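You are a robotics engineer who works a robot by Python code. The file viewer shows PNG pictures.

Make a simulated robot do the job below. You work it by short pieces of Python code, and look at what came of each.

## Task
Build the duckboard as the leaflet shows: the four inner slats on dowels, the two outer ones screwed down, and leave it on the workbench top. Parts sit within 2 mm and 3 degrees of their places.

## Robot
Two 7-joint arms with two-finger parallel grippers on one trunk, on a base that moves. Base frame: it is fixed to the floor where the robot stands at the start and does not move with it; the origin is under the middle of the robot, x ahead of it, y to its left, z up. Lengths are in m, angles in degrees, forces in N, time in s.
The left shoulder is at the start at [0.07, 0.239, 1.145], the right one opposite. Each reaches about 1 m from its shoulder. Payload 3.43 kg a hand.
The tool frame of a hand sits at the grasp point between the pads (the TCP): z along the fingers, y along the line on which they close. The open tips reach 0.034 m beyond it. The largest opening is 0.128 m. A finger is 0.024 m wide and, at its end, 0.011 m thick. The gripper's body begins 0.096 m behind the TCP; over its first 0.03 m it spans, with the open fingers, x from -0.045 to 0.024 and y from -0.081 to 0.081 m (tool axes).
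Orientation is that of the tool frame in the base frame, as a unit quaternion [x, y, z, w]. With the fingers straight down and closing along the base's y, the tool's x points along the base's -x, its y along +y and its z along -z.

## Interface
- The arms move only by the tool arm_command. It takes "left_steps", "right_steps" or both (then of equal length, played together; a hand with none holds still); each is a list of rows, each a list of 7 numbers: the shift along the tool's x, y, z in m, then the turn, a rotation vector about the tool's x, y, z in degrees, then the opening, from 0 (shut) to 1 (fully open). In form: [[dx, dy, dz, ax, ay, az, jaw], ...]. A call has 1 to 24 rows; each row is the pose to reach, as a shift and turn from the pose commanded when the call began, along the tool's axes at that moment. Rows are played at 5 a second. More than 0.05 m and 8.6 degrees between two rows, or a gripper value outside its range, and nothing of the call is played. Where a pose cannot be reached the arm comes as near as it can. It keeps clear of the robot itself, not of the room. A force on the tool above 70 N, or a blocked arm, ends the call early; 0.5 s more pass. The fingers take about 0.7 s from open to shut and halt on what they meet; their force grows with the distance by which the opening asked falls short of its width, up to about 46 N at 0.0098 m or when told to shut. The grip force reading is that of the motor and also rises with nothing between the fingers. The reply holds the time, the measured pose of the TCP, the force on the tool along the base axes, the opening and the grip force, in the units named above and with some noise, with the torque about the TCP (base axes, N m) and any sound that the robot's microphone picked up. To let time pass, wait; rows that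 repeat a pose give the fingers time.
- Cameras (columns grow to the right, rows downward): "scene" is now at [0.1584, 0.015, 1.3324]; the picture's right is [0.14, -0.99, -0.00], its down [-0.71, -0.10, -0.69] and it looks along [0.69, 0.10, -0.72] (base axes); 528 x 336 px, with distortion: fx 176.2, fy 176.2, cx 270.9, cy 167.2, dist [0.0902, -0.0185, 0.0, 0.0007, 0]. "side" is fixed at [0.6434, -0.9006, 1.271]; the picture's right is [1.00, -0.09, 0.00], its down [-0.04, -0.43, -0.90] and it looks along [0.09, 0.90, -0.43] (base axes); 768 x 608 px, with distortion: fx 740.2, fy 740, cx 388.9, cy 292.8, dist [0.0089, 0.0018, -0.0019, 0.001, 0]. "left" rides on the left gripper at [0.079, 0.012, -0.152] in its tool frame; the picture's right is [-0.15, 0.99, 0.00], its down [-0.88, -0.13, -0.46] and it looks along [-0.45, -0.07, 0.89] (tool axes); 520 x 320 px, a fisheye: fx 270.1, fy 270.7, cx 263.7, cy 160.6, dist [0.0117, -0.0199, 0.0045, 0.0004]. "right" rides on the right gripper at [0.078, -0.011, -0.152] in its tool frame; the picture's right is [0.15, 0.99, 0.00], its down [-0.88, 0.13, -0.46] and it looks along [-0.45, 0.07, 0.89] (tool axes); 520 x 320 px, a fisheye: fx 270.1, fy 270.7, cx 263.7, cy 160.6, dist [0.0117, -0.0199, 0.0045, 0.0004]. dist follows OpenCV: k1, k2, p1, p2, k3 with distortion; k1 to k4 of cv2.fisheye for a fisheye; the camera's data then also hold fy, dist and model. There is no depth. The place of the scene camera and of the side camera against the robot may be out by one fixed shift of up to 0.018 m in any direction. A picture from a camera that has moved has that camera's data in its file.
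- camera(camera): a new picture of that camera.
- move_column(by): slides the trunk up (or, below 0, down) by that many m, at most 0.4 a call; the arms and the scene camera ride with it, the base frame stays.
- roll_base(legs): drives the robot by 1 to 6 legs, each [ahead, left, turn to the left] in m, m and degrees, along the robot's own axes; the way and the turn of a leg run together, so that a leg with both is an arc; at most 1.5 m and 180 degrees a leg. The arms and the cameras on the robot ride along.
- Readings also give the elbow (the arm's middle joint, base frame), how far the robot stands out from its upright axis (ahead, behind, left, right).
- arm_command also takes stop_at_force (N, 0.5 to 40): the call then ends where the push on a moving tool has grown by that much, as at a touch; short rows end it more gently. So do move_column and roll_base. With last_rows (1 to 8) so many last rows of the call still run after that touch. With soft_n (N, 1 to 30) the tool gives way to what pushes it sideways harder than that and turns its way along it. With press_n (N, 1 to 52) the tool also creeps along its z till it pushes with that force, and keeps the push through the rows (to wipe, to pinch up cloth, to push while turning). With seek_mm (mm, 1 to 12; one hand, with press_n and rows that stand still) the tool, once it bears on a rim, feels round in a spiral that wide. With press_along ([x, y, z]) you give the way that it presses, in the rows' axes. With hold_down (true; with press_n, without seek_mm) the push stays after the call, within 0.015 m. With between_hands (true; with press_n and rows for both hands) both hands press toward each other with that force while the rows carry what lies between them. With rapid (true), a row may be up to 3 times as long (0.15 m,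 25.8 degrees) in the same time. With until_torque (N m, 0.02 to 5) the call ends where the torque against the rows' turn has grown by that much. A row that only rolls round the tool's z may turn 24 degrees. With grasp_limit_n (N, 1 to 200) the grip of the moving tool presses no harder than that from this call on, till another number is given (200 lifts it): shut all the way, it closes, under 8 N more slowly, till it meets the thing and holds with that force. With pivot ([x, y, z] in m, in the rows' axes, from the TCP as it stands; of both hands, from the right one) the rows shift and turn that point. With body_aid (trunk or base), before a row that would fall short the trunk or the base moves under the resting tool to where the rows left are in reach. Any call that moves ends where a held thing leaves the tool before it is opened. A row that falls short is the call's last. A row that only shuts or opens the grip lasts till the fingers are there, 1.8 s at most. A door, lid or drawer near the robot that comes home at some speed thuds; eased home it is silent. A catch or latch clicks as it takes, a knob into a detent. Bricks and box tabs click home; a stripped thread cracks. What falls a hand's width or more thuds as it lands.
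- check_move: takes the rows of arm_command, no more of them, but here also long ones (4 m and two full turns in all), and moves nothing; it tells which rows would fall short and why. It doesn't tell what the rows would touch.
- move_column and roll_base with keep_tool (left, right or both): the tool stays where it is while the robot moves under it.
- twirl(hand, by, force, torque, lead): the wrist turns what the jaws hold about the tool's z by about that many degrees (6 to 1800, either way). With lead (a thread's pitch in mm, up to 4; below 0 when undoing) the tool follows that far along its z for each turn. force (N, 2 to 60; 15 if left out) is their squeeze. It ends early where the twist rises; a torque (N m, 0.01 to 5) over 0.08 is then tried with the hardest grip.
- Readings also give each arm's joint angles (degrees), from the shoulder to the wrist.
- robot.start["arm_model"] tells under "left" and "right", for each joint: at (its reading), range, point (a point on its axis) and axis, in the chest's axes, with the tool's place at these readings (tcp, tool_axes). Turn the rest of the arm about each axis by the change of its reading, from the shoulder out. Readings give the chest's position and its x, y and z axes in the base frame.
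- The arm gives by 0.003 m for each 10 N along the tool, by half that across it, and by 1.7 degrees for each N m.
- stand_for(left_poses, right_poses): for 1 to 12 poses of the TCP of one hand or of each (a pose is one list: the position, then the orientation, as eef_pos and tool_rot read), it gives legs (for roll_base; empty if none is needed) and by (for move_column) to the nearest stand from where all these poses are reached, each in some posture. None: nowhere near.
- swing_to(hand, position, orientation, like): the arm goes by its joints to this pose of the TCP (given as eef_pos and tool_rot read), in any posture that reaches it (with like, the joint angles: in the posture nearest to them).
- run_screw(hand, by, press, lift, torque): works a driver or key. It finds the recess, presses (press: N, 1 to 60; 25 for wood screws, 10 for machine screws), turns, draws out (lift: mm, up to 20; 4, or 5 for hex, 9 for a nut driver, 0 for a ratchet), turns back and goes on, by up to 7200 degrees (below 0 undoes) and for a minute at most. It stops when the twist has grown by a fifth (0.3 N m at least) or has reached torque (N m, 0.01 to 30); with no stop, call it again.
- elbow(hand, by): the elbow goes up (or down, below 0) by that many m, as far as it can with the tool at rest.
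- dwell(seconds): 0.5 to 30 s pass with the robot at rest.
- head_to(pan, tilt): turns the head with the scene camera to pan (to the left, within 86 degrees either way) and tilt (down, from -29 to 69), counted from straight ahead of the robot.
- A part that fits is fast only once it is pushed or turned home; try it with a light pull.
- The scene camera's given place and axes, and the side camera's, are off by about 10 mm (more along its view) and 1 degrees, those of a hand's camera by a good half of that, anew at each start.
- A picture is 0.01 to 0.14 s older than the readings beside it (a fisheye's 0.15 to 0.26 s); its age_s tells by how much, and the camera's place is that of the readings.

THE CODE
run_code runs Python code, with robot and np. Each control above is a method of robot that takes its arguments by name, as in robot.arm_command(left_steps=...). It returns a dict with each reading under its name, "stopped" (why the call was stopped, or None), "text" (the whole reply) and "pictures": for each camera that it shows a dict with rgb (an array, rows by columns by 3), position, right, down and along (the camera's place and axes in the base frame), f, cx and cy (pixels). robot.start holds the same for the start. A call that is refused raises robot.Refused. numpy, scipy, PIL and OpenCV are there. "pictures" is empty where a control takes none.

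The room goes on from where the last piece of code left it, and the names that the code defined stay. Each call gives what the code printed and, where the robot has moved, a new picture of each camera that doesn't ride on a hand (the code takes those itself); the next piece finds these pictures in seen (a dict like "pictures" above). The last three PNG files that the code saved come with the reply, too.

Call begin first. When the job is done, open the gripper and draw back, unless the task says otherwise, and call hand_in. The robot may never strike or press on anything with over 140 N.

Request:
begin()

```text
The code runs in /workdir/runs/start0.
clock: 0.0
left_eef_pos: [0.6231, 0.2402, 1.0296]
left_tool_rot: [-0.001, 1.0, -0.001, -0.002]
left_wrist_force: [0.2, 0.0, -0.8]
left_wrist_torque: [0.01, 0.01, 0.01]
left_width: 0.1283
left_gripper_force: 0.1
left_joint angles: [94.5, 40.7, -77.5, 96.8, 95.2, -104.7, 57.2]
left_elbow: [0.4142, 0.4941, 1.1801]
right_eef_pos: [0.4156, -0.1481, 1.1049]
right_tool_rot: [0.0, 1.0, 0.0, -0.002]
right_wrist_force: [-0.5, 0.0, 0.1]
right_wrist_torque: [0.0, 0.05, 0.02]
right_width: 0.1278
right_gripper_force: 0.0
right_joint angles: [97.1, 34.2, -61.0, 127.6, -63.8, 111.6, -80.0]
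right_elbow: [0.4357, -0.4591, 1.2074]
trunk travel left (down, up): [-0.625, 0.315]
robot x, y, heading: [0.0011, -0.0012, -0.2]
stands out: [0.676, 0.299, 0.575, 0.538]
chest position: [0.0057, 0.0009, 1.1456]
chest axes: [[1.0, 0.0, -0.0042], [0.0, 1.0, -0.0003], [0.0042, 0.0003, 1.0]]
head pan, tilt: [8.1, 45.8]
at 0 s; pictures: scene, side
```

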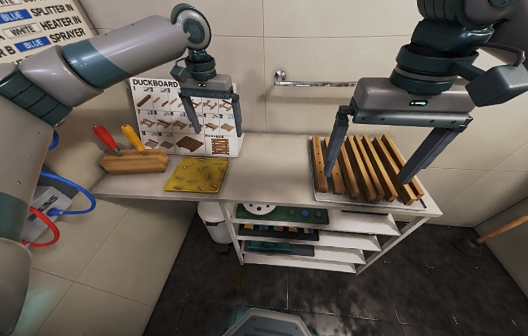

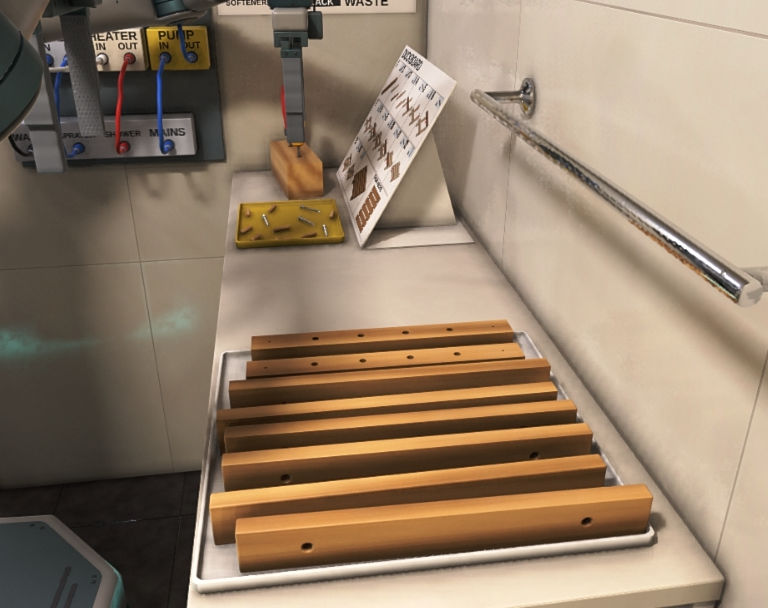

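```python
import numpy as np, cv2
from PIL import Image
print(robot.start.keys())
print(robot.start['arm_model'])
r=robot.camera(camera='left'); print(r['text']); 
p=r['pictures']['left']; print({k:v for k,v in p.items() if k!='rgb'})
Image.fromarray(p['rgb']).resize((1040,640),Image.LANCZOS).save('l.png')
r=robot.camera(camera='right'); p=r['pictures']['right']; print({k:v for k,v in p.items() if k!='rgb'})
Image.fromarray(p['rgb']).resize((1040,640),Image.LANCZOS).save('r.png')
p=robot.start['pictures']['scene']; print({k:v for k,v in p.items() if k!='rgb'})
Image.fromarray(p['rgb']).resize((1584,1008),Image.LANCZOS).save('s.png')
```

```text
dict_keys(['stopped', 'text', 'clock', 'left_eef_pos', 'left_tool_rot', 'left_wrist_force', 'left_wrist_torque', 'left_width', 'left_gripper_force', 'left_joint angles', 'left_elbow', 'right_eef_pos', 'right_tool_rot', 'right_wrist_force', 'right_wrist_torque', 'right_width', 'right_gripper_force', 'right_joint angles', 'right_elbow', 'trunk travel left (down, up)', 'robot x, y, heading', 'stands out', 'chest position', 'chest axes', 'head pan, tilt', 'pictures', 'arm_model'])
{'left': {'at': [94.53, 40.74, -77.54, 96.8, 95.24, -104.75, 57.16], 'range': [[-66.0, 170.0], [-23.0, 147.0], [-147.0, 147.0], [2.0, 144.0], [-164.0, 164.0], [-115.0, 115.0], [-172.0, 172.0]], 'point': [[0.0652, 0.163, 0.0007], [0.0652, 0.2391, 0.0007], [0.1622, 0.323, 0.0088], [0.4088, 0.4946, 0.0365], [0.492, 0.4254, 0.0674], [0.6118, 0.2395, 0.1266], [0.6122, 0.2395, 0.0716]], 'axis': [[0.0, -1.0, -0.0003], [-0.0832, -0.0003, 0.9965], [-0.755, -0.6526, -0.0632], [0.2215, -0.1631, -0.9614], [-0.5234, 0.812, -0.2584], [-0.8396, -0.5432, -0.0062], [-0.0074, 0.0, 1.0]], 'slides': [False, False, False, False, False, False, False], 'tcp': [0.6135, 0.2395, -0.1094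], 'tool_axes': [[-1.0, -0.0011, -0.0074], [-0.0011, 1.0, 0.0], [0.0074, 0.0, -1.0]]}, 'right': {'at': [97.08, 34.23, -61.0, 127.63, -63.76, 111.55, -79.98], 'range': [[-66.0, 170.0], [-23.0, 147.0], [-147.0, 147.0], [2.0, 144.0], [-164.0, 164.0], [-115.0, 115.0], [-172.0, 172.0]], 'point': [[0.0652, -0.1636, 0.0006], [0.0652, -0.2398, 0.0006], [0.1706, -0.3121, 0.0141], [0.4304, -0.4571, 0.0634], [0.4425, -0.3586, 0.1164], [0.4051, -0.1489, 0.2003], [0.4054, -0.149, 0.1453]], 'axis': [[0.0, -1.0, -0.0003], [0.1275, 0.0003, -0.9918], [0.8201, -0.5625, 0.1053], [-0.382, -0.4012, 0.8326], [-0.1633, 0.916, 0.3664], [-0.9848, -0.1737, -0.0046], [0.0047, -0.0002, -1.0]], 'slides': [False, False, False, False, False, False, False], 'tcp': [0.4062, -0.149, -0.0357], 'tool_axes': [[-1.0, 0.0003, -0.0047], [0.0003, 1.0, -0.0002], [0.0047, -0.0002, -1.0]]}}
taken
{'position': array([0.5426, 0.252 , 1.1799]), 'right': array([ 0.1467,  0.9892, -0.0013]), 'down': array([ 0.8811, -0.13  ,  0.4547]), 'along': array([ 0.4497, -0.0678, -0.8906]), 'f': 270.1, 'cx': 263.7, 'cy': 160.6, 'fy': 270.7, 'dist': array([ 0.0117, -0.0199,  0.0045,  0.0004]), 'model': 'fisheye', 'age_s': 0.189}
{'position': array([ 0.3399, -0.1597,  1.2568]), 'right': array([-1.459e-01,  9.893e-01, -9.000e-04]), 'down': array([0.8824, 0.1306, 0.452 ]), 'along': array([ 0.4473,  0.0652, -0.8921]), 'f': 270.1, 'cx': 263.7, 'cy': 160.6, 'fy': 270.7, 'dist': array([ 0.0117, -0.0199,  0.0045,  0.0004]), 'model': 'fisheye', 'age_s': 0.195}
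{'position': array([0.1584, 0.015 , 1.3324]), 'right': array([ 1.407e-01, -9.901e-01, -3.000e-04]), 'down': array([-0.7124, -0.101 , -0.6945]), 'along': array([ 0.6875,  0.0979, -0.7195]), 'f': 176.2, 'cx': 270.9, 'cy': 167.2, 'fy': 176.2, 'dist': array([ 0.0902, -0.0185,  0.    ,  0.0007,  0.    ]), 'model': 'radial', 'age_s': 0.028}
at 0 s; pictures: l.png, r.png, s.png
```

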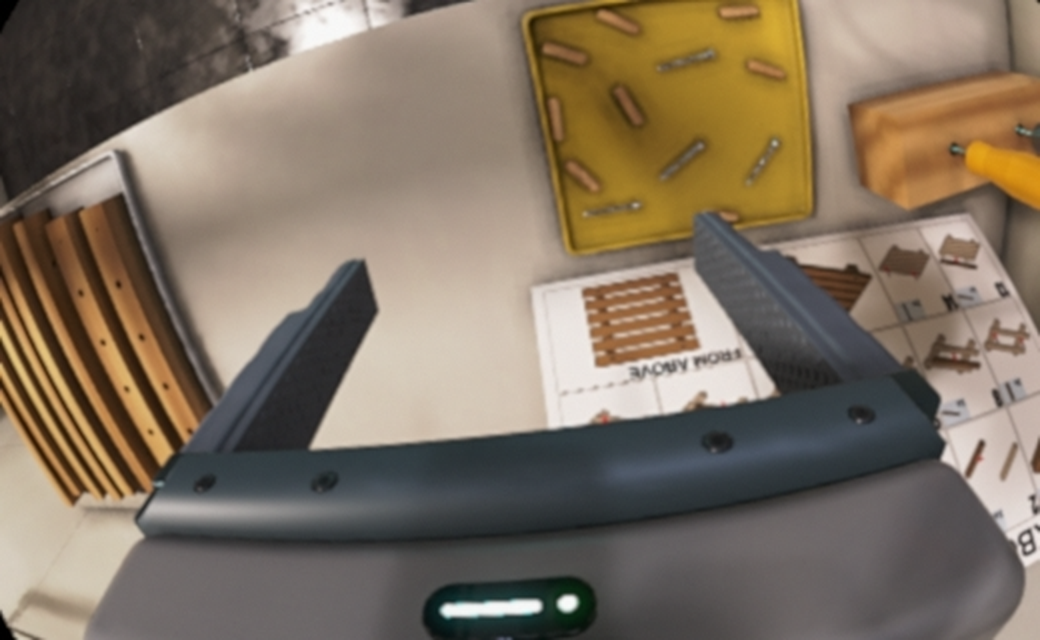

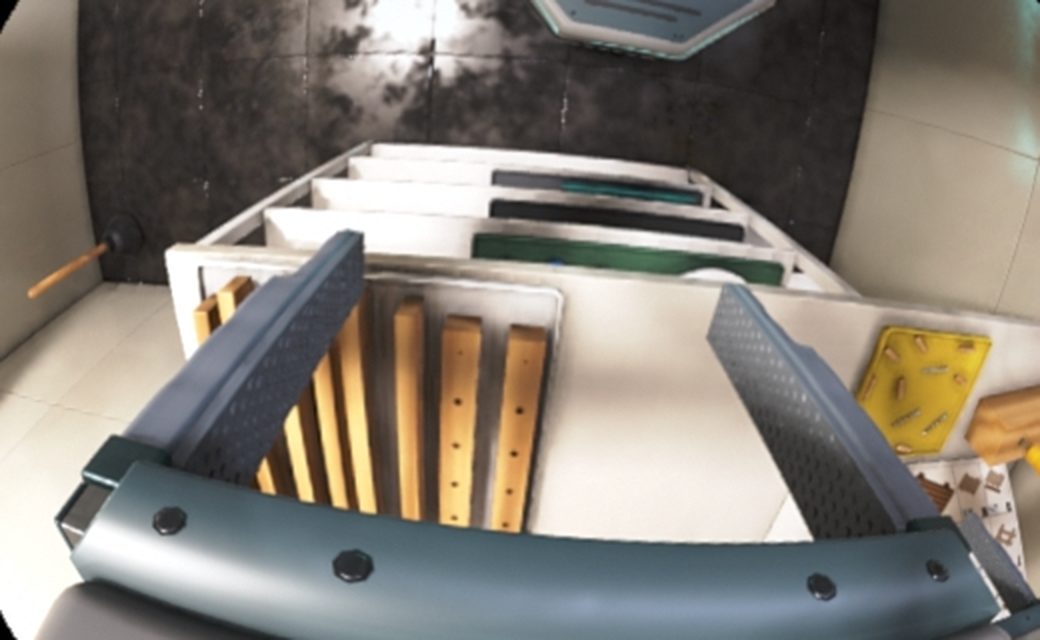

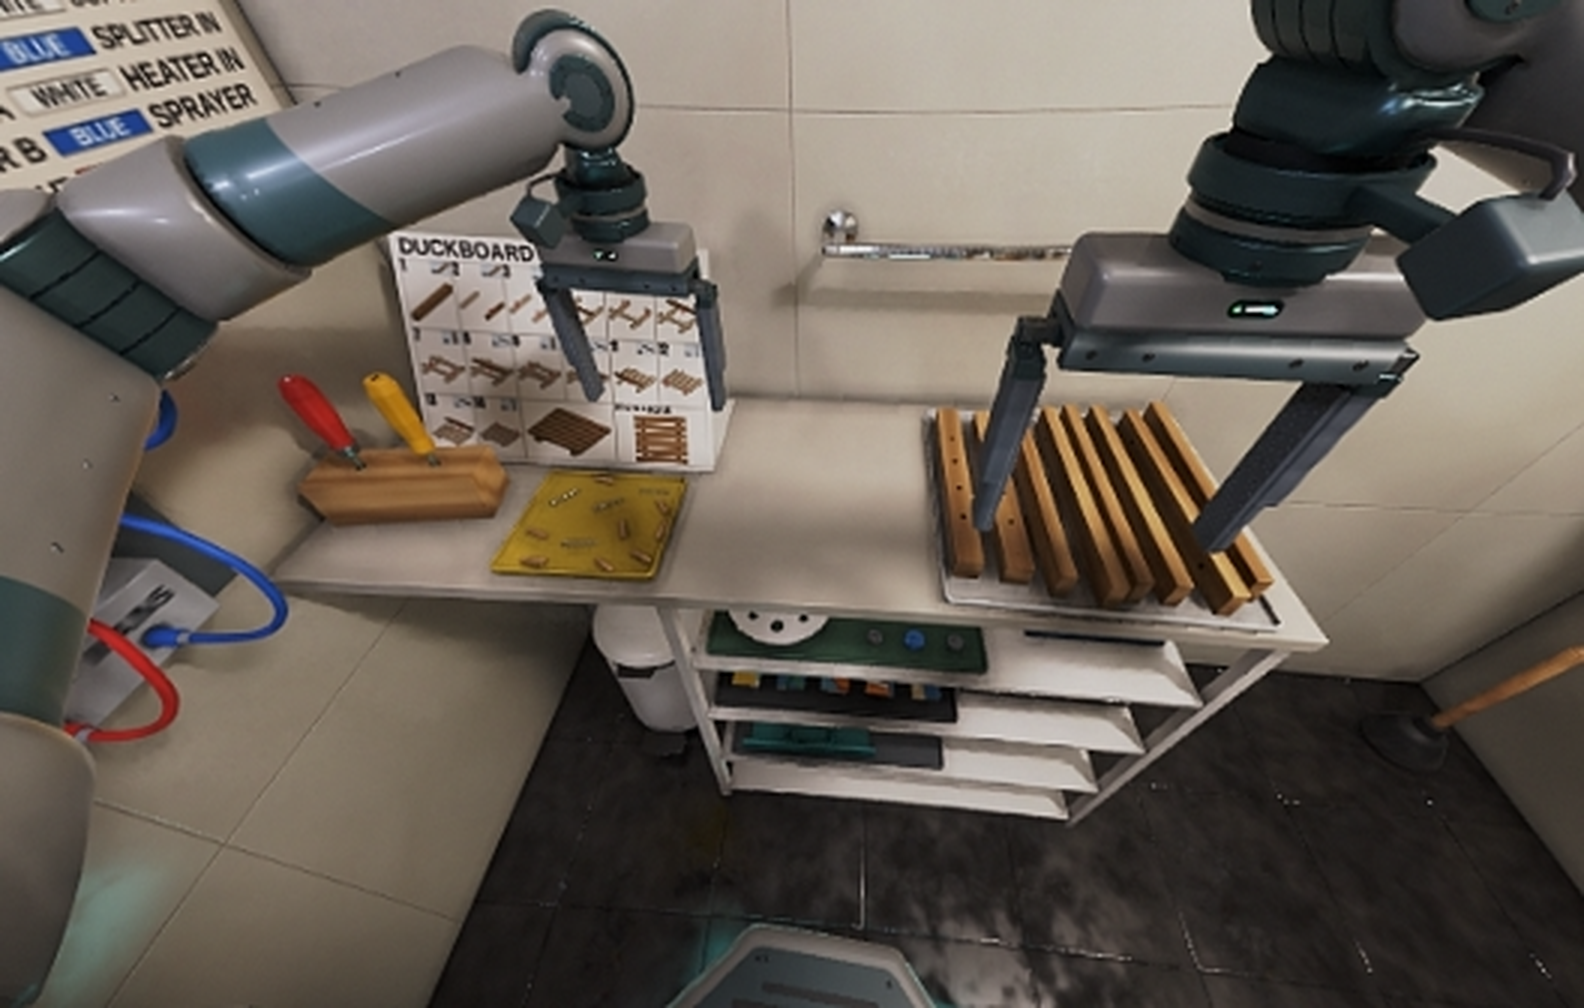

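```python
lib = r'''
import numpy as np, cv2
from PIL import Image, ImageDraw
from scipy.spatial.transform import Rotation as Rot
np.set_printoptions(precision=4, suppress=True, linewidth=160)
S={'last':None}
def upd(r):
    if 'left_eef_pos' in r or 'right_eef_pos' in r:
        if S['last'] is None: S['last']={}
        S['last'].update({k:v for k,v in r.items() if k!='pictures'})
    return r
def pose(h):
    r=S['last']; return np.array(r[h+'_eef_pos'],float), Rot.from_quat(r[h+'_tool_rot'])
def ray(p,uv):
    uv=np.atleast_2d(np.array(uv,float))
    K=np.array([[p['f'],0,p['cx']],[0,p.get('fy',p['f']),p['cy']],[0,0,1]])
    if p['model']=='fisheye':
        x=(uv[:,0]-p['cx'])/p['f']; y=(uv[:,1]-p['cy'])/p['fy']
        td=np.hypot(x,y); th=td.copy(); k=p['dist']
        for i in range(20):
            th=td/(1+k[0]*th**2+k[1]*th**4+k[2]*th**6+k[3]*th**8)
        s=np.sin(th)/np.maximum(td,1e-9)
        d=np.c_[x*s,y*s,np.cos(th)]
    else:
        n=cv2.undistortPointsIter(uv.reshape(-1,1,2),K,np.array(p['dist'],float),None,None,(3,100,1e-9)).reshape(-1,2)
        d=np.c_[n,np.ones(len(n))]
    M=np.array([p['right'],p['down'],p['along']])
    d=d@M
    return d/np.linalg.norm(d,axis=1,keepdims=True)
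def proj(p,X):
    X=np.atleast_2d(np.array(X,float))
    M=np.array([p['right'],p['down'],p['along']])
    c=(X-p['position'])@M.T
    k=p['dist']
    if p['model']=='fisheye':
        rr=np.hypot(c[:,0],c[:,1]); th=np.arctan2(rr,c[:,2])
        td=th*(1+k[0]*th**2+k[1]*th**4+k[2]*th**6+k[3]*th**8)
        s=td/np.maximum(rr,1e-12)
        return np.c_[p['cx']+p['f']*c[:,0]*s,p['cy']+p['fy']*c[:,1]*s]
    x=c[:,0]/c[:,2]; y=c[:,1]/c[:,2]; r2=x*x+y*y
    g=1+k[0]*r2+k[1]*r2**2+k[4]*r2**3
    xd=x*g+2*k[2]*x*y+k[3]*(r2+2*x*x); yd=y*g+k[2]*(r2+2*y*y)+2*k[3]*x*y
    return np.c_[p['cx']+p['f']*xd,p['cy']+p['fy']*yd]
def onz(p,uv,z):
    d=ray(p,uv); t=(z-p['position'][2])/d[:,2]
    return p['position']+d*t[:,None]
def tri(obs):
    A=np.zeros((3,3)); b=np.zeros(3); L=[]
    for p,uv in obs:
        d=ray(p,uv)[0]; P=np.eye(3)-np.outer(d,d); A+=P; b+=P@p['position']; L.append((P,p['position']))
    X=np.linalg.solve(A,b)
    return X,[float(np.linalg.norm(P@(X-o))) for P,o in L]
def save(img,name,s=1,box=None):
    if isinstance(img,dict): img=img['rgb']
    im=Image.fromarray(np.asarray(img).astype(np.uint8))
    if box: im=im.crop(box)
    if s!=1: im=im.resize((int(im.width*s),int(im.height*s)),Image.BICUBIC)
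    im.save(name)
def planeview(p,O,ex,ey,w,h,res):
    u,v=np.meshgrid((np.arange(int(w/res))+.5)*res,(np.arange(int(h/res))+.5)*res)
    X=np.array(O)+u[...,None]*np.array(ex)+v[...,None]*np.array(ey)
    uv=proj(p,X.reshape(-1,3)).reshape(u.shape+(2,)).astype(np.float32)
    return cv2.remap(p['rgb'],uv[...,0],uv[...,1],cv2.INTER_CUBIC)
def topview(p,x0,x1,y0,y1,z,res=0.0004,grid=0.02):
    # up = +x, left = +y
    im=planeview(p,[x1,y1,z],[0,-1,0],[-1,0,0],y1-y0,x1-x0,res).copy()
    if grid:
        for x in np.arange(np.ceil(x0/grid-1e-6)*grid,x1,grid):
            r=int(round((x1-x)/res-.5)); cv2.line(im,(0,r),(10,r),(0,255,255),1); cv2.putText(im,'%.3f'%x,(11,r+4),0,0.38,(0,255,255),1)
            for y in np.arange(np.ceil(y0/grid-1e-6)*grid,y1,grid):
                c=int(round((y1-y)/res-.5)); cv2.drawMarker(im,(c,r),(0,255,255),0,4,1)
        for y in np.arange(np.ceil(y0/grid-1e-6)*grid,y1,grid):
            c=int(round((y1-y)/res-.5)); cv2.line(im,(c,0),(c,10),(0,255,255),1); cv2.putText(im,'%.3f'%y,(c-20,22),0,0.36,(0,255,255),1)
    return im
def Rz_down(yaw=0,tilt=0):
    # fingers down, closing along base y at yaw 0; tilt>0 leans the finger tips toward the hand's own forward (-tool x)
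    return Rot.from_euler('z',yaw,degrees=True)*Rot.from_euler('y',-tilt,degrees=True)*Rot.from_quat([0,1,0,0])
'''
open('lib.py','w').write(lib); exec(lib)
upd(robot.start)
P0=robot.start['pictures']
sc,sd=P0['scene'],P0['side']
# tray corners (yellow) & slat tray
print(tri([(sc,(494/3,571/3)),(sd,(236,203))]))
print(tri([(sc,(653/3,577/3)),(sd,(236,244))]))
print(tri([(sc,(686/3,476/3)),(sd,(344,238))]))
print('leaflet',tri([(sc,(714/3,470/3)),(sd,(362,248))]))
print('leaflet top',tri([(sc,(390/3,234/3)),(sd,(406,46))]))
print('bench corner',tri([(sc,(1326/3,640/3)),(sd,(188,600))]))
print('bench corner',tri([(sc,(275/3,581/3)),(sd,(233,172))]))
print('tray corner',tri([(sc,(945/3,600/3)),(sd,(222,353))]))
r=robot.check_move(left_steps=[[0,0,0,0,0,0,1]]); print(r)
```

```text
(array([0.484 , 0.4362, 0.821 ]), [0.0001488254429645608, 0.00014882544296468414])
(array([0.5013, 0.2547, 0.8134]), [0.002568661659586644, 0.0025686616595866876])
(array([0.6795, 0.2717, 0.8104]), [0.0019299901397864616, 0.0019299901397862025])
leaflet (array([0.7072, 0.2397, 0.8029]), [0.0005627036088945507, 0.0005627036088945692])
leaflet top (array([0.8241, 0.6593, 1.0604]), [0.007204318401701355, 0.007204318401701425])
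bench corner (array([ 0.5312, -0.4734,  0.8083]), [0.004317278756808178, 0.004317278756808102])
bench corner (array([0.4529, 0.6802, 0.8068]), [0.003043832457689857, 0.003043832457689951])
tray corner (array([ 0.5173, -0.0897,  0.808 ]), [0.005947855114919699, 0.005947855114919737])
{'stopped': None, 'text': 'every row is in reach', 'every row is in reach': '', 'pictures': {}}
at 0 s; pictures: scene, side
```

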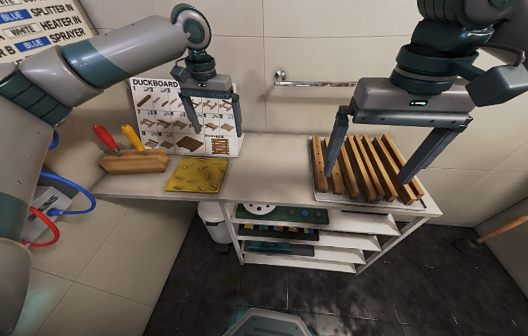

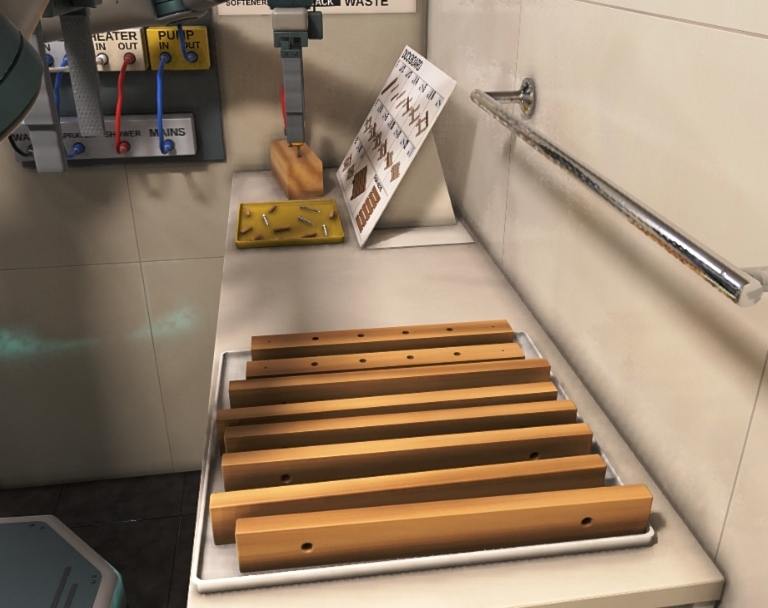

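```python
lib2 = r'''
CMD={}; JAW={'left':1.0,'right':1.0}
def sync(h):
    CMD[h]=pose(h)
def brief(r,h):
    p,R=pose(h)
    print(h,'t=%.1f'%r['clock'],'pos',p,'F',r.get(h+'_wrist_force'),'T',r.get(h+'_wrist_torque'),'w',r.get(h+'_width'),'g',r.get(h+'_gripper_force'),'stopped:',r['stopped'])
KNOWN=('clock','left_','right_','trunk travel','robot x','stands out','chest ','head pan')
def extra(r):
    L=[l for l in r['text'].split('\n') if not l.startswith(KNOWN)]
    if L: print('  >>',' | '.join(L))
def rel(h,p,R,jaw):
    p0,R0=CMD[h]
    return list(map(float,R0.inv().apply(np.array(p)-p0)))+list(map(float,(R0.inv()*R).as_rotvec(degrees=True)))+[float(jaw)]
def play(h,poses,quiet=False,**kw):
    # poses: list of (p,R,jaw)
    r=None
    for i in range(0,len(poses),24):
        ch=poses[i:i+24]
        rows=[rel(h,*c) for c in ch]
        r=upd(robot.arm_command(**{h+'_steps':rows},**kw))
        JAW[h]=ch[-1][2]
        extra(r)
        if r['stopped'] or any(k in kw for k in ('press_n','soft_n','seek_mm')):
            sync(h)
            if r['stopped']: break
        else: CMD[h]=(np.array(ch[-1][0],float),ch[-1][1])
    if not quiet: brief(r,h)
    return r
def interp(p0,R0,p,R,jaw,step,astep):
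    rv=(R0.inv()*R).as_rotvec()
    n=max(1,int(np.ceil(np.linalg.norm(p-p0)/step-1e-9)),int(np.ceil(np.degrees(np.linalg.norm(rv))/astep-1e-9)))
    return [(p0+(p-p0)*k/n,R0*Rot.from_rotvec(rv*k/n),jaw) for k in range(1,n+1)]
def go(h,p=None,R=None,jaw=None,step=0.03,astep=7,hold=1,quiet=False,check=True,**kw):
    p0,R0=CMD[h]
    p=p0 if p is None else np.array(p,float); R=R0 if R is None else R; jaw=JAW[h] if jaw is None else jaw
    L=interp(p0,R0,p,R,jaw,step,astep)
    if check and (np.linalg.norm(p-p0)>0.02 or (R0.inv()*R).magnitude()>0.1):
        idx=sorted(set(np.linspace(0,len(L)-1,min(len(L),12)).round().astype(int)))
        c=robot.check_move(**{h+'_steps':[rel(h,*L[i]) for i in idx]})
        if 'every row is in reach' not in c['text']:
            raise RuntimeError('reach: '+c['text'])
    L+= [L[-1]]*hold
    return play(h,L,quiet=quiet,**kw)
def by(h,d,**kw): return go(h,CMD[h][0]+np.array(d,float),**kw)
def chk(h,p,R):
    L=interp(*CMD[h],np.array(p,float),R,JAW[h],0.05,15)
    idx=sorted(set(np.linspace(0,len(L)-1,min(len(L),12)).round().astype(int)))
    return robot.check_move(**{h+'_steps':[rel(h,*L[i]) for i in idx]})['text']
def grip(h,w,n=2,**kw):
    return play(h,[(CMD[h][0],CMD[h][1],min(1,max(0,w/0.128)))]*n,**kw)
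def dwell(t=0.5):
    r=upd(robot.dwell(seconds=t)); extra(r); return r
PICS=[]
def cam(name,wait=True):
    if wait: dwell(0.5)
    p=robot.camera(camera=name)['pictures'][name]
    if name in('left','right'): p['tp'],p['tR']=pose(name); p['width']=S['last'][name+'_width']
    p['name']=name; p['id']=len(PICS); PICS.append(p)
    return p
'''
open('lib2.py','w').write(lib2); exec(lib2)
A=[]
for i in range(6):
    r=dwell(0.5); A.append(r['left_eef_pos']+r['right_eef_pos'] if isinstance(r['left_eef_pos'],list) else np.r_[r['left_eef_pos'],r['right_eef_pos']])
print(np.array(A)); print(r['text'])
sync('left'); sync('right')
print(chk('left',[0.66,0.36,1.04],Rz_down(10,40)))
print(chk('left',[0.66,0.36,1.0],Rz_down(10,45)))
lp=robot.camera(camera='left')['pictures']['left']
print('yellow tip in block',tri([(sc,(435/3,462/3)),(lp,(957/2,150/2))]))
print('yellow top',tri([(sc,(375/3,378/3)),(sd,(291,100))]))
save(sd,'a.png',4,(200,30,480,260))
```

```text
[[ 0.6233  0.2404  1.0296  0.4158 -0.148   1.1051]
 [ 0.6232  0.2404  1.0295  0.4158 -0.1479  1.1051]
 [ 0.6232  0.2404  1.0295  0.4158 -0.1479  1.1051]
 [ 0.6232  0.2404  1.0295  0.4158 -0.1479  1.1051]
 [ 0.6232  0.2404  1.0295  0.4158 -0.1479  1.1051]
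 [ 0.6232  0.2404  1.0295  0.4158 -0.1479  1.1051]]
clock: 3.1
left_eef_pos: [0.6232, 0.2404, 1.0295]
left_tool_rot: [-0.001, 1.0, -0.001, -0.002]
left_wrist_force: [0.2, 1.1, 0.0]
left_mean force: [-0.2, -0.12, 0.52]
left_wrist_torque: [0.02, -0.03, 0.0]
left_width: 0.1283
left_gripper_force: 0.1
left_joint angles: [94.5, 40.7, -77.5, 96.7, 95.3, -104.8, 57.1]
left_elbow: [0.4142, 0.4941, 1.1801]
right_eef_pos: [0.4158, -0.1479, 1.1051]
right_tool_rot: [0.0, 1.0, -0.001, -0.002]
right_wrist_force: [-1.0, 0.3, 0.1]
right_mean force: [-0.01, 0.13, 0.06]
right_wrist_torque: [0.01, -0.01, 0.03]
right_width: 0.1278
right_gripper_force: 0.1
right_joint angles: [97.1, 34.2, -61.0, 127.5, -63.7, 111.6, -80.0]
right_elbow: [0.4333, -0.4581, 1.203]
trunk travel left (down, up): [-0.625, 0.315]
robot x, y, heading: [0.0011, -0.0012, -0.2]
stands out: [0.677, 0.299, 0.575, 0.538]
chest position: [0.0057, 0.0009, 1.1456]
chest axes: [[1.0, 0.0, -0.0042], [0.0, 1.0, -0.0003], [0.0042, 0.0003, 1.0]]
head pan, tilt: [8.1, 45.8]
every row is in reach
every row is in reach
yellow tip in block (array([0.6108, 0.5661, 0.8592]), [0.0035931589959848553, 0.0035931589959847187])
yellow top (array([0.5952, 0.5521, 0.9902]), [0.005426795038621323, 0.00542679503862115])
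at 3 s; pictures: scene, side, a.png
```

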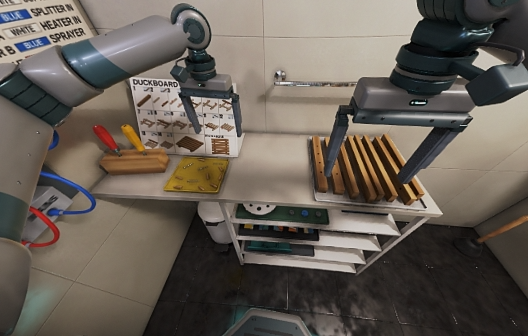

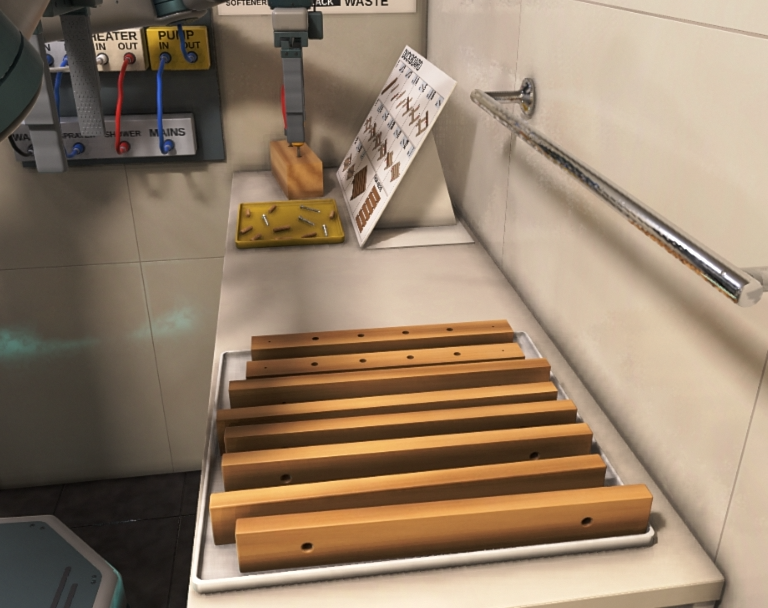

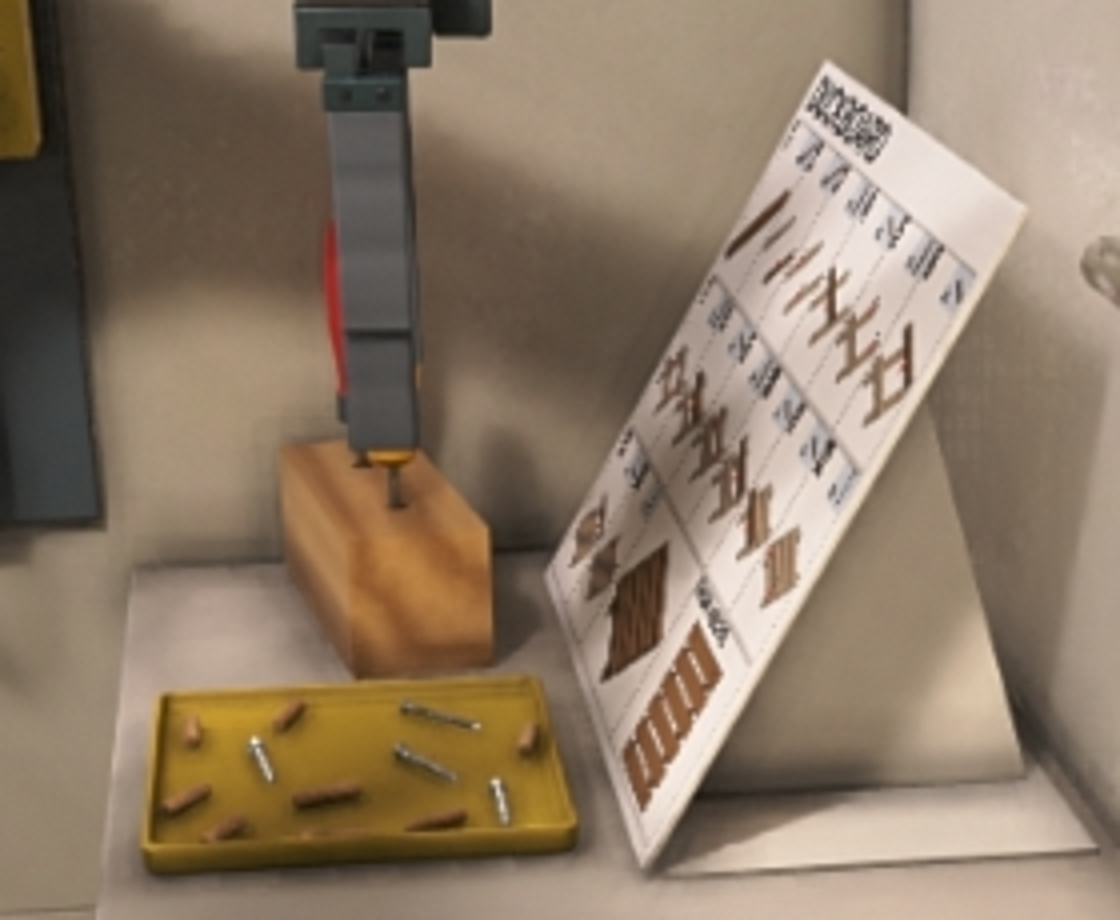

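```python
go('left',[0.69,0.36,1.07],Rz_down(8,50))
p=cam('left'); save(p['rgb'][::-1,::-1],'a.png',2.5)
print(S['last']['left_elbow'],S['last']['left_joint angles'],S['last']['chest position'])
```

```text
>> left joints allow a turn about the tool's z of: [240.0, -110.0] | the left forearm leant on something, up to 70 N | hardest press of base, trunk or arm so far: 66 N | stops so far: 1 | stopped in row 7 (left hand): the arm was blocked (forearm on something outside); the commanded pose is now the measured one
left t=5.6 pos [0.6593 0.2838 1.0556] F [-0.7, -0.9, -0.2] T [-0.02, -0.07, -0.01] w 0.1283 g 0.0 stopped: stopped in row 7 (left hand): the arm was blocked (forearm on something outside); the commanded pose is now the measured one
  >> the left forearm leant on something, up to 27 N | hardest press of base, trunk or arm so far: 66 N | stops so far: 1
[0.3649, 0.5501, 1.1829] [95.1, 51.0, -78.9, 112.0, 72.0, -90.6, 62.3] [0.0032, -0.003, 1.1502]
at 6 s; hardest press of base, trunk or arm so far: 66 N; pictures: scene, side, a.png
```

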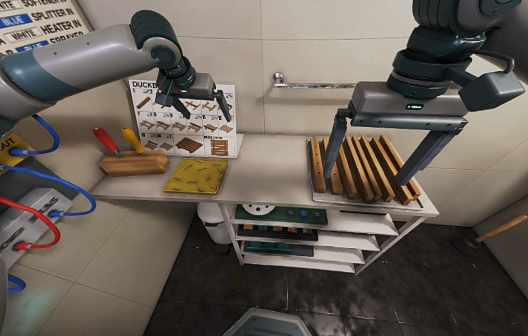

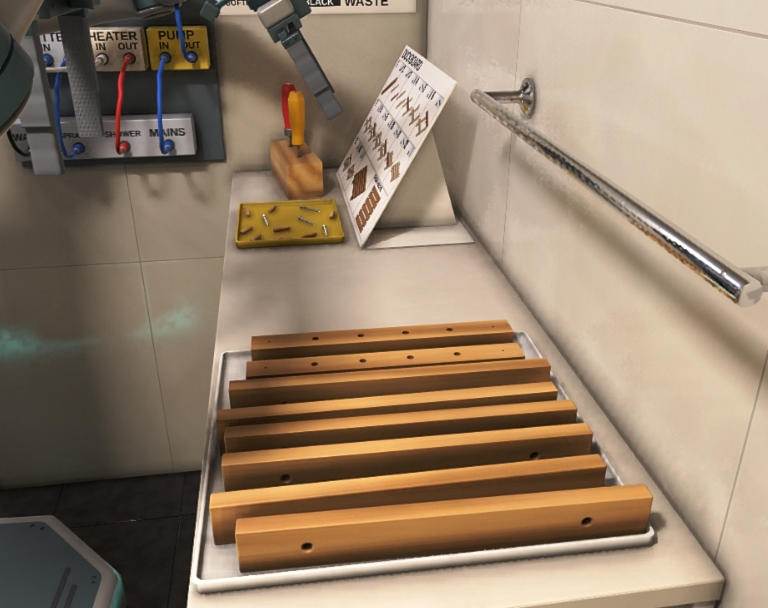

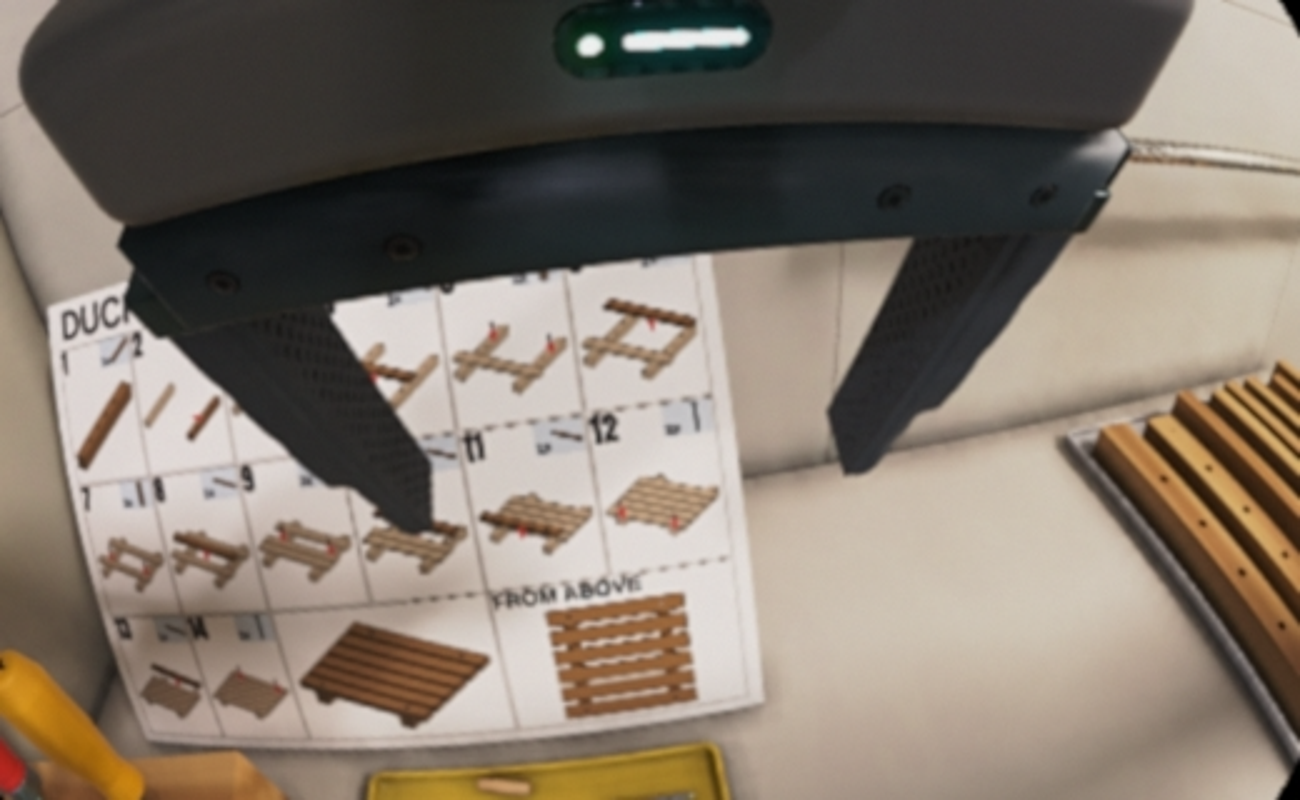

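```python
sync('left')
go('left',[0.6232,0.22,1.035],Rz_down(0,0),step=0.015,astep=4)
print(S['last']['left_elbow'],S['last']['left_joint angles'],S['last']['chest position'],S['last']['robot x, y, heading'])
r=upd(robot.head_to(pan=60,tilt=20)); extra(r)
p=cam('scene'); save(p,'a.png',2.5); pw=p
q=cam('side'); save(np.hstack([sd['rgb'][:200,:260],q['rgb'][:200,:260]]),'b.png',3)
```

```text
>> left joints allow a turn about the tool's z of: [230.0, -110.0] | the left forearm leant on something, up to 24 N | hardest press of base, trunk or arm so far: 66 N | stops so far: 1
left t=8.5 pos [0.6219 0.2234 1.0353] F [0.3, -0.2, -0.2] T [0.02, -0.03, -0.01] w 0.1283 g 0.0 stopped: None
[0.4178, 0.4867, 1.1953] [97.0, 39.7, -80.9, 96.9, 96.8, -102.6, 58.3] [0.0042, 0.0001, 1.1455] [-0.0047, -0.0014, -0.4]
  >> hardest press of base, trunk or arm so far: 66 N | stops so far: 1
  >> hardest press of base, trunk or arm so far: 66 N | stops so far: 1
  >> hardest press of base, trunk or arm so far: 66 N | stops so far: 1
at 11 s; hardest press of base, trunk or arm so far: 66 N; pictures: scene, side, a.png, b.png
```

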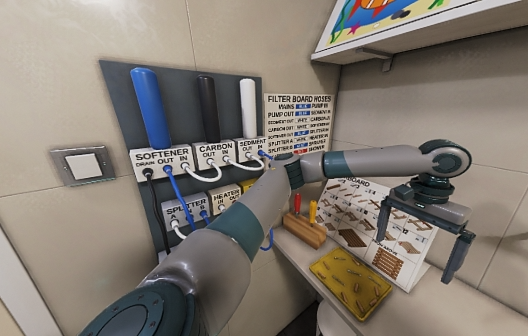

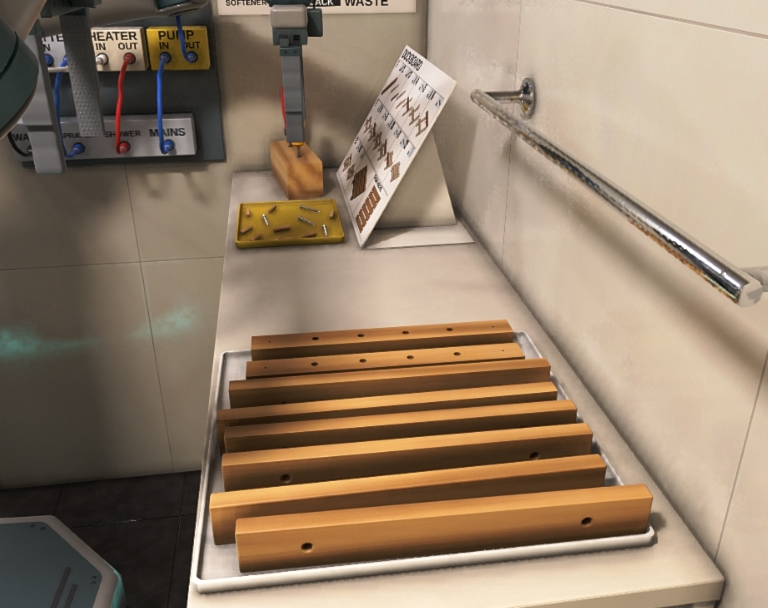

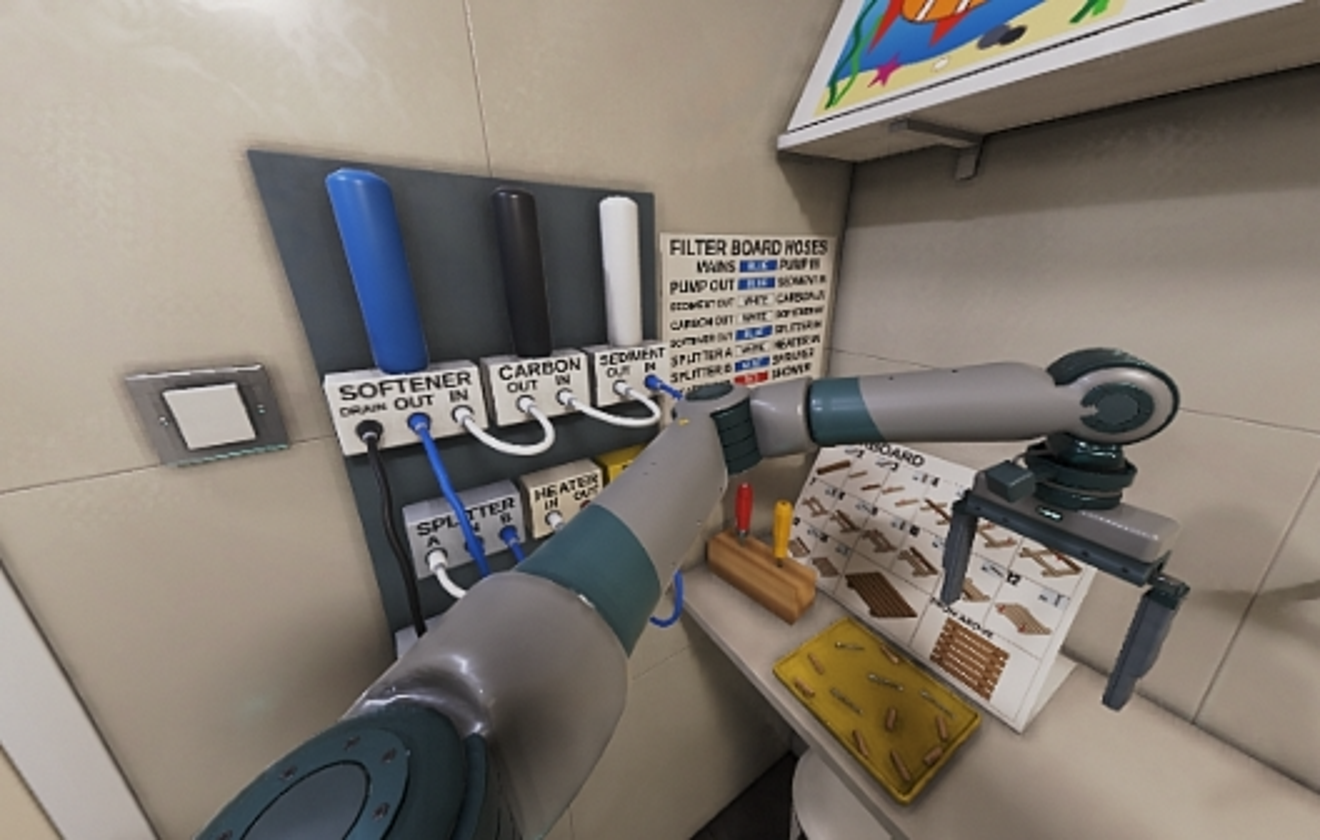

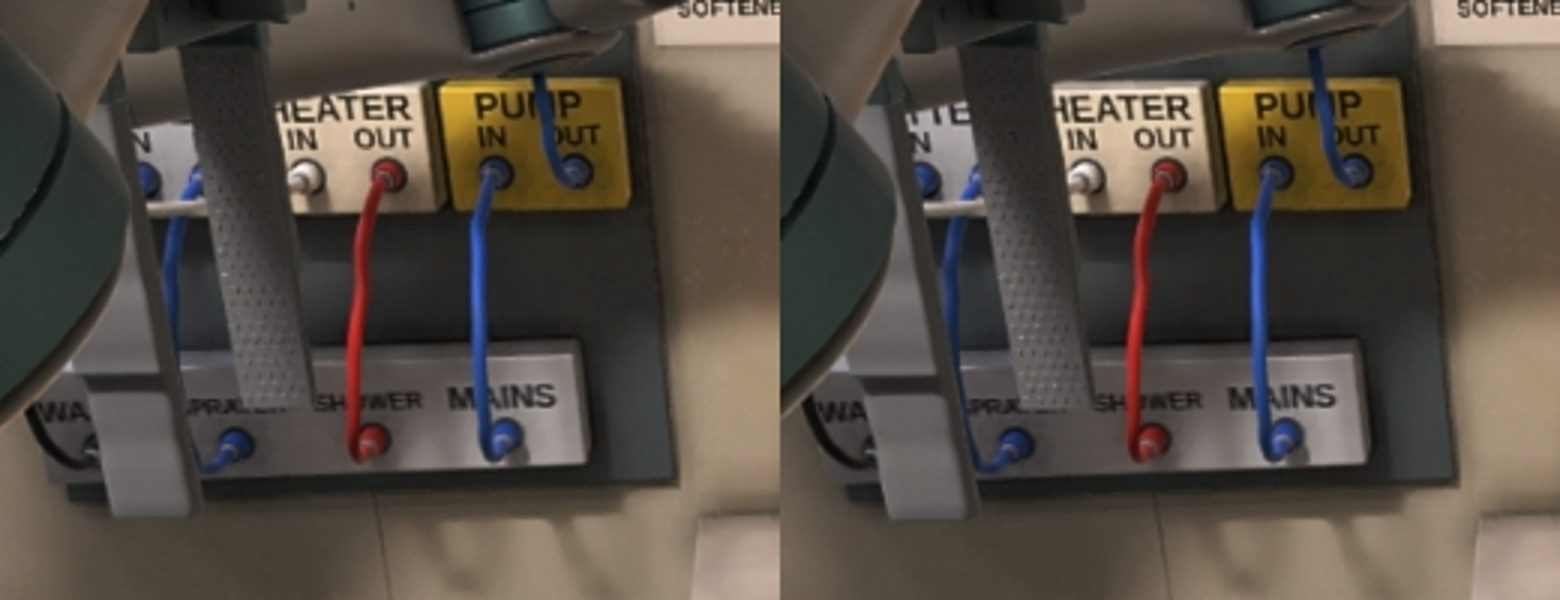

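```python
def extra(r):
    L=[l for l in r['text'].split('\n') if not l.startswith(KNOWN) and not l.startswith(('stops so far','left joints allow','right joints allow')) and l.strip()!='hardest press of base, trunk or arm so far: 66 N']
    if L: print('  >>',' | '.join(L))
ims=[];room=[]
for pan,tilt in [(85,30),(0,0),(-60,20),(-85,45)]:
    r=upd(robot.head_to(pan=pan,tilt=tilt)); extra(r)
    p=cam('scene'); ims.append(p['rgb']); room.append(p)
save(np.vstack([np.hstack(ims[:2]),np.hstack(ims[2:])]),'a.png',1.5)
r=upd(robot.head_to(pan=8,tilt=46))
print(r['text'])
print('pump corner',tri([(pw,(600/2.5,458/2.5)),(sd,(147,28))]))
print('heater corner',tri([(pw,(527/2.5,478/2.5)),(sd,(88,28))]))
```

```text
clock: 21.5
left_eef_pos: [0.6217, 0.2235, 1.0352]
left_tool_rot: [0.002, 1.0, -0.001, 0.002]
left_wrist_force: [-0.4, 0.4, 0.1]
left_wrist_torque: [-0.02, -0.01, 0.01]
left_width: 0.1283
left_gripper_force: 0.1
left_joint angles: [97.0, 39.7, -80.9, 97.0, 96.7, -102.6, 58.4]
left_elbow: [0.4154, 0.483, 1.193]
right_eef_pos: [0.4164, -0.1504, 1.1044]
right_tool_rot: [0.002, 1.0, -0.001, -0.003]
right_wrist_force: [0.8, 1.1, 0.2]
right_wrist_torque: [0.0, -0.01, -0.05]
right_width: 0.1278
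right_gripper_force: 0.0
right_joint angles: [96.8, 34.3, -61.1, 127.7, -64.0, 111.5, -80.1]
right_elbow: [0.4315, -0.4599, 1.2066]
trunk travel left (down, up): [-0.631, 0.309]
robot x, y, heading: [-0.0047, -0.0014, -0.4]
stands out: [0.675, 0.299, 0.566, 0.539]
chest position: [0.0042, 0.0001, 1.1455]
chest axes: [[1.0, -0.0031, -0.0042], [0.0031, 1.0, -0.0002], [0.0042, 0.0002, 1.0]]
head pan, tilt: [8.0, 46.1]
hardest press of base, trunk or arm so far: 66 N
stops so far: 1
pump corner (array([0.3164, 0.6768, 1.1056]), [0.0013077916260399852, 0.0013077916260401871])
heater corner (array([0.2091, 0.6615, 1.1084]), [0.0019664578051648072, 0.001966457805164554])
at 22 s; hardest press of base, trunk or arm so far: 66 N; pictures: scene, side, a.png
```

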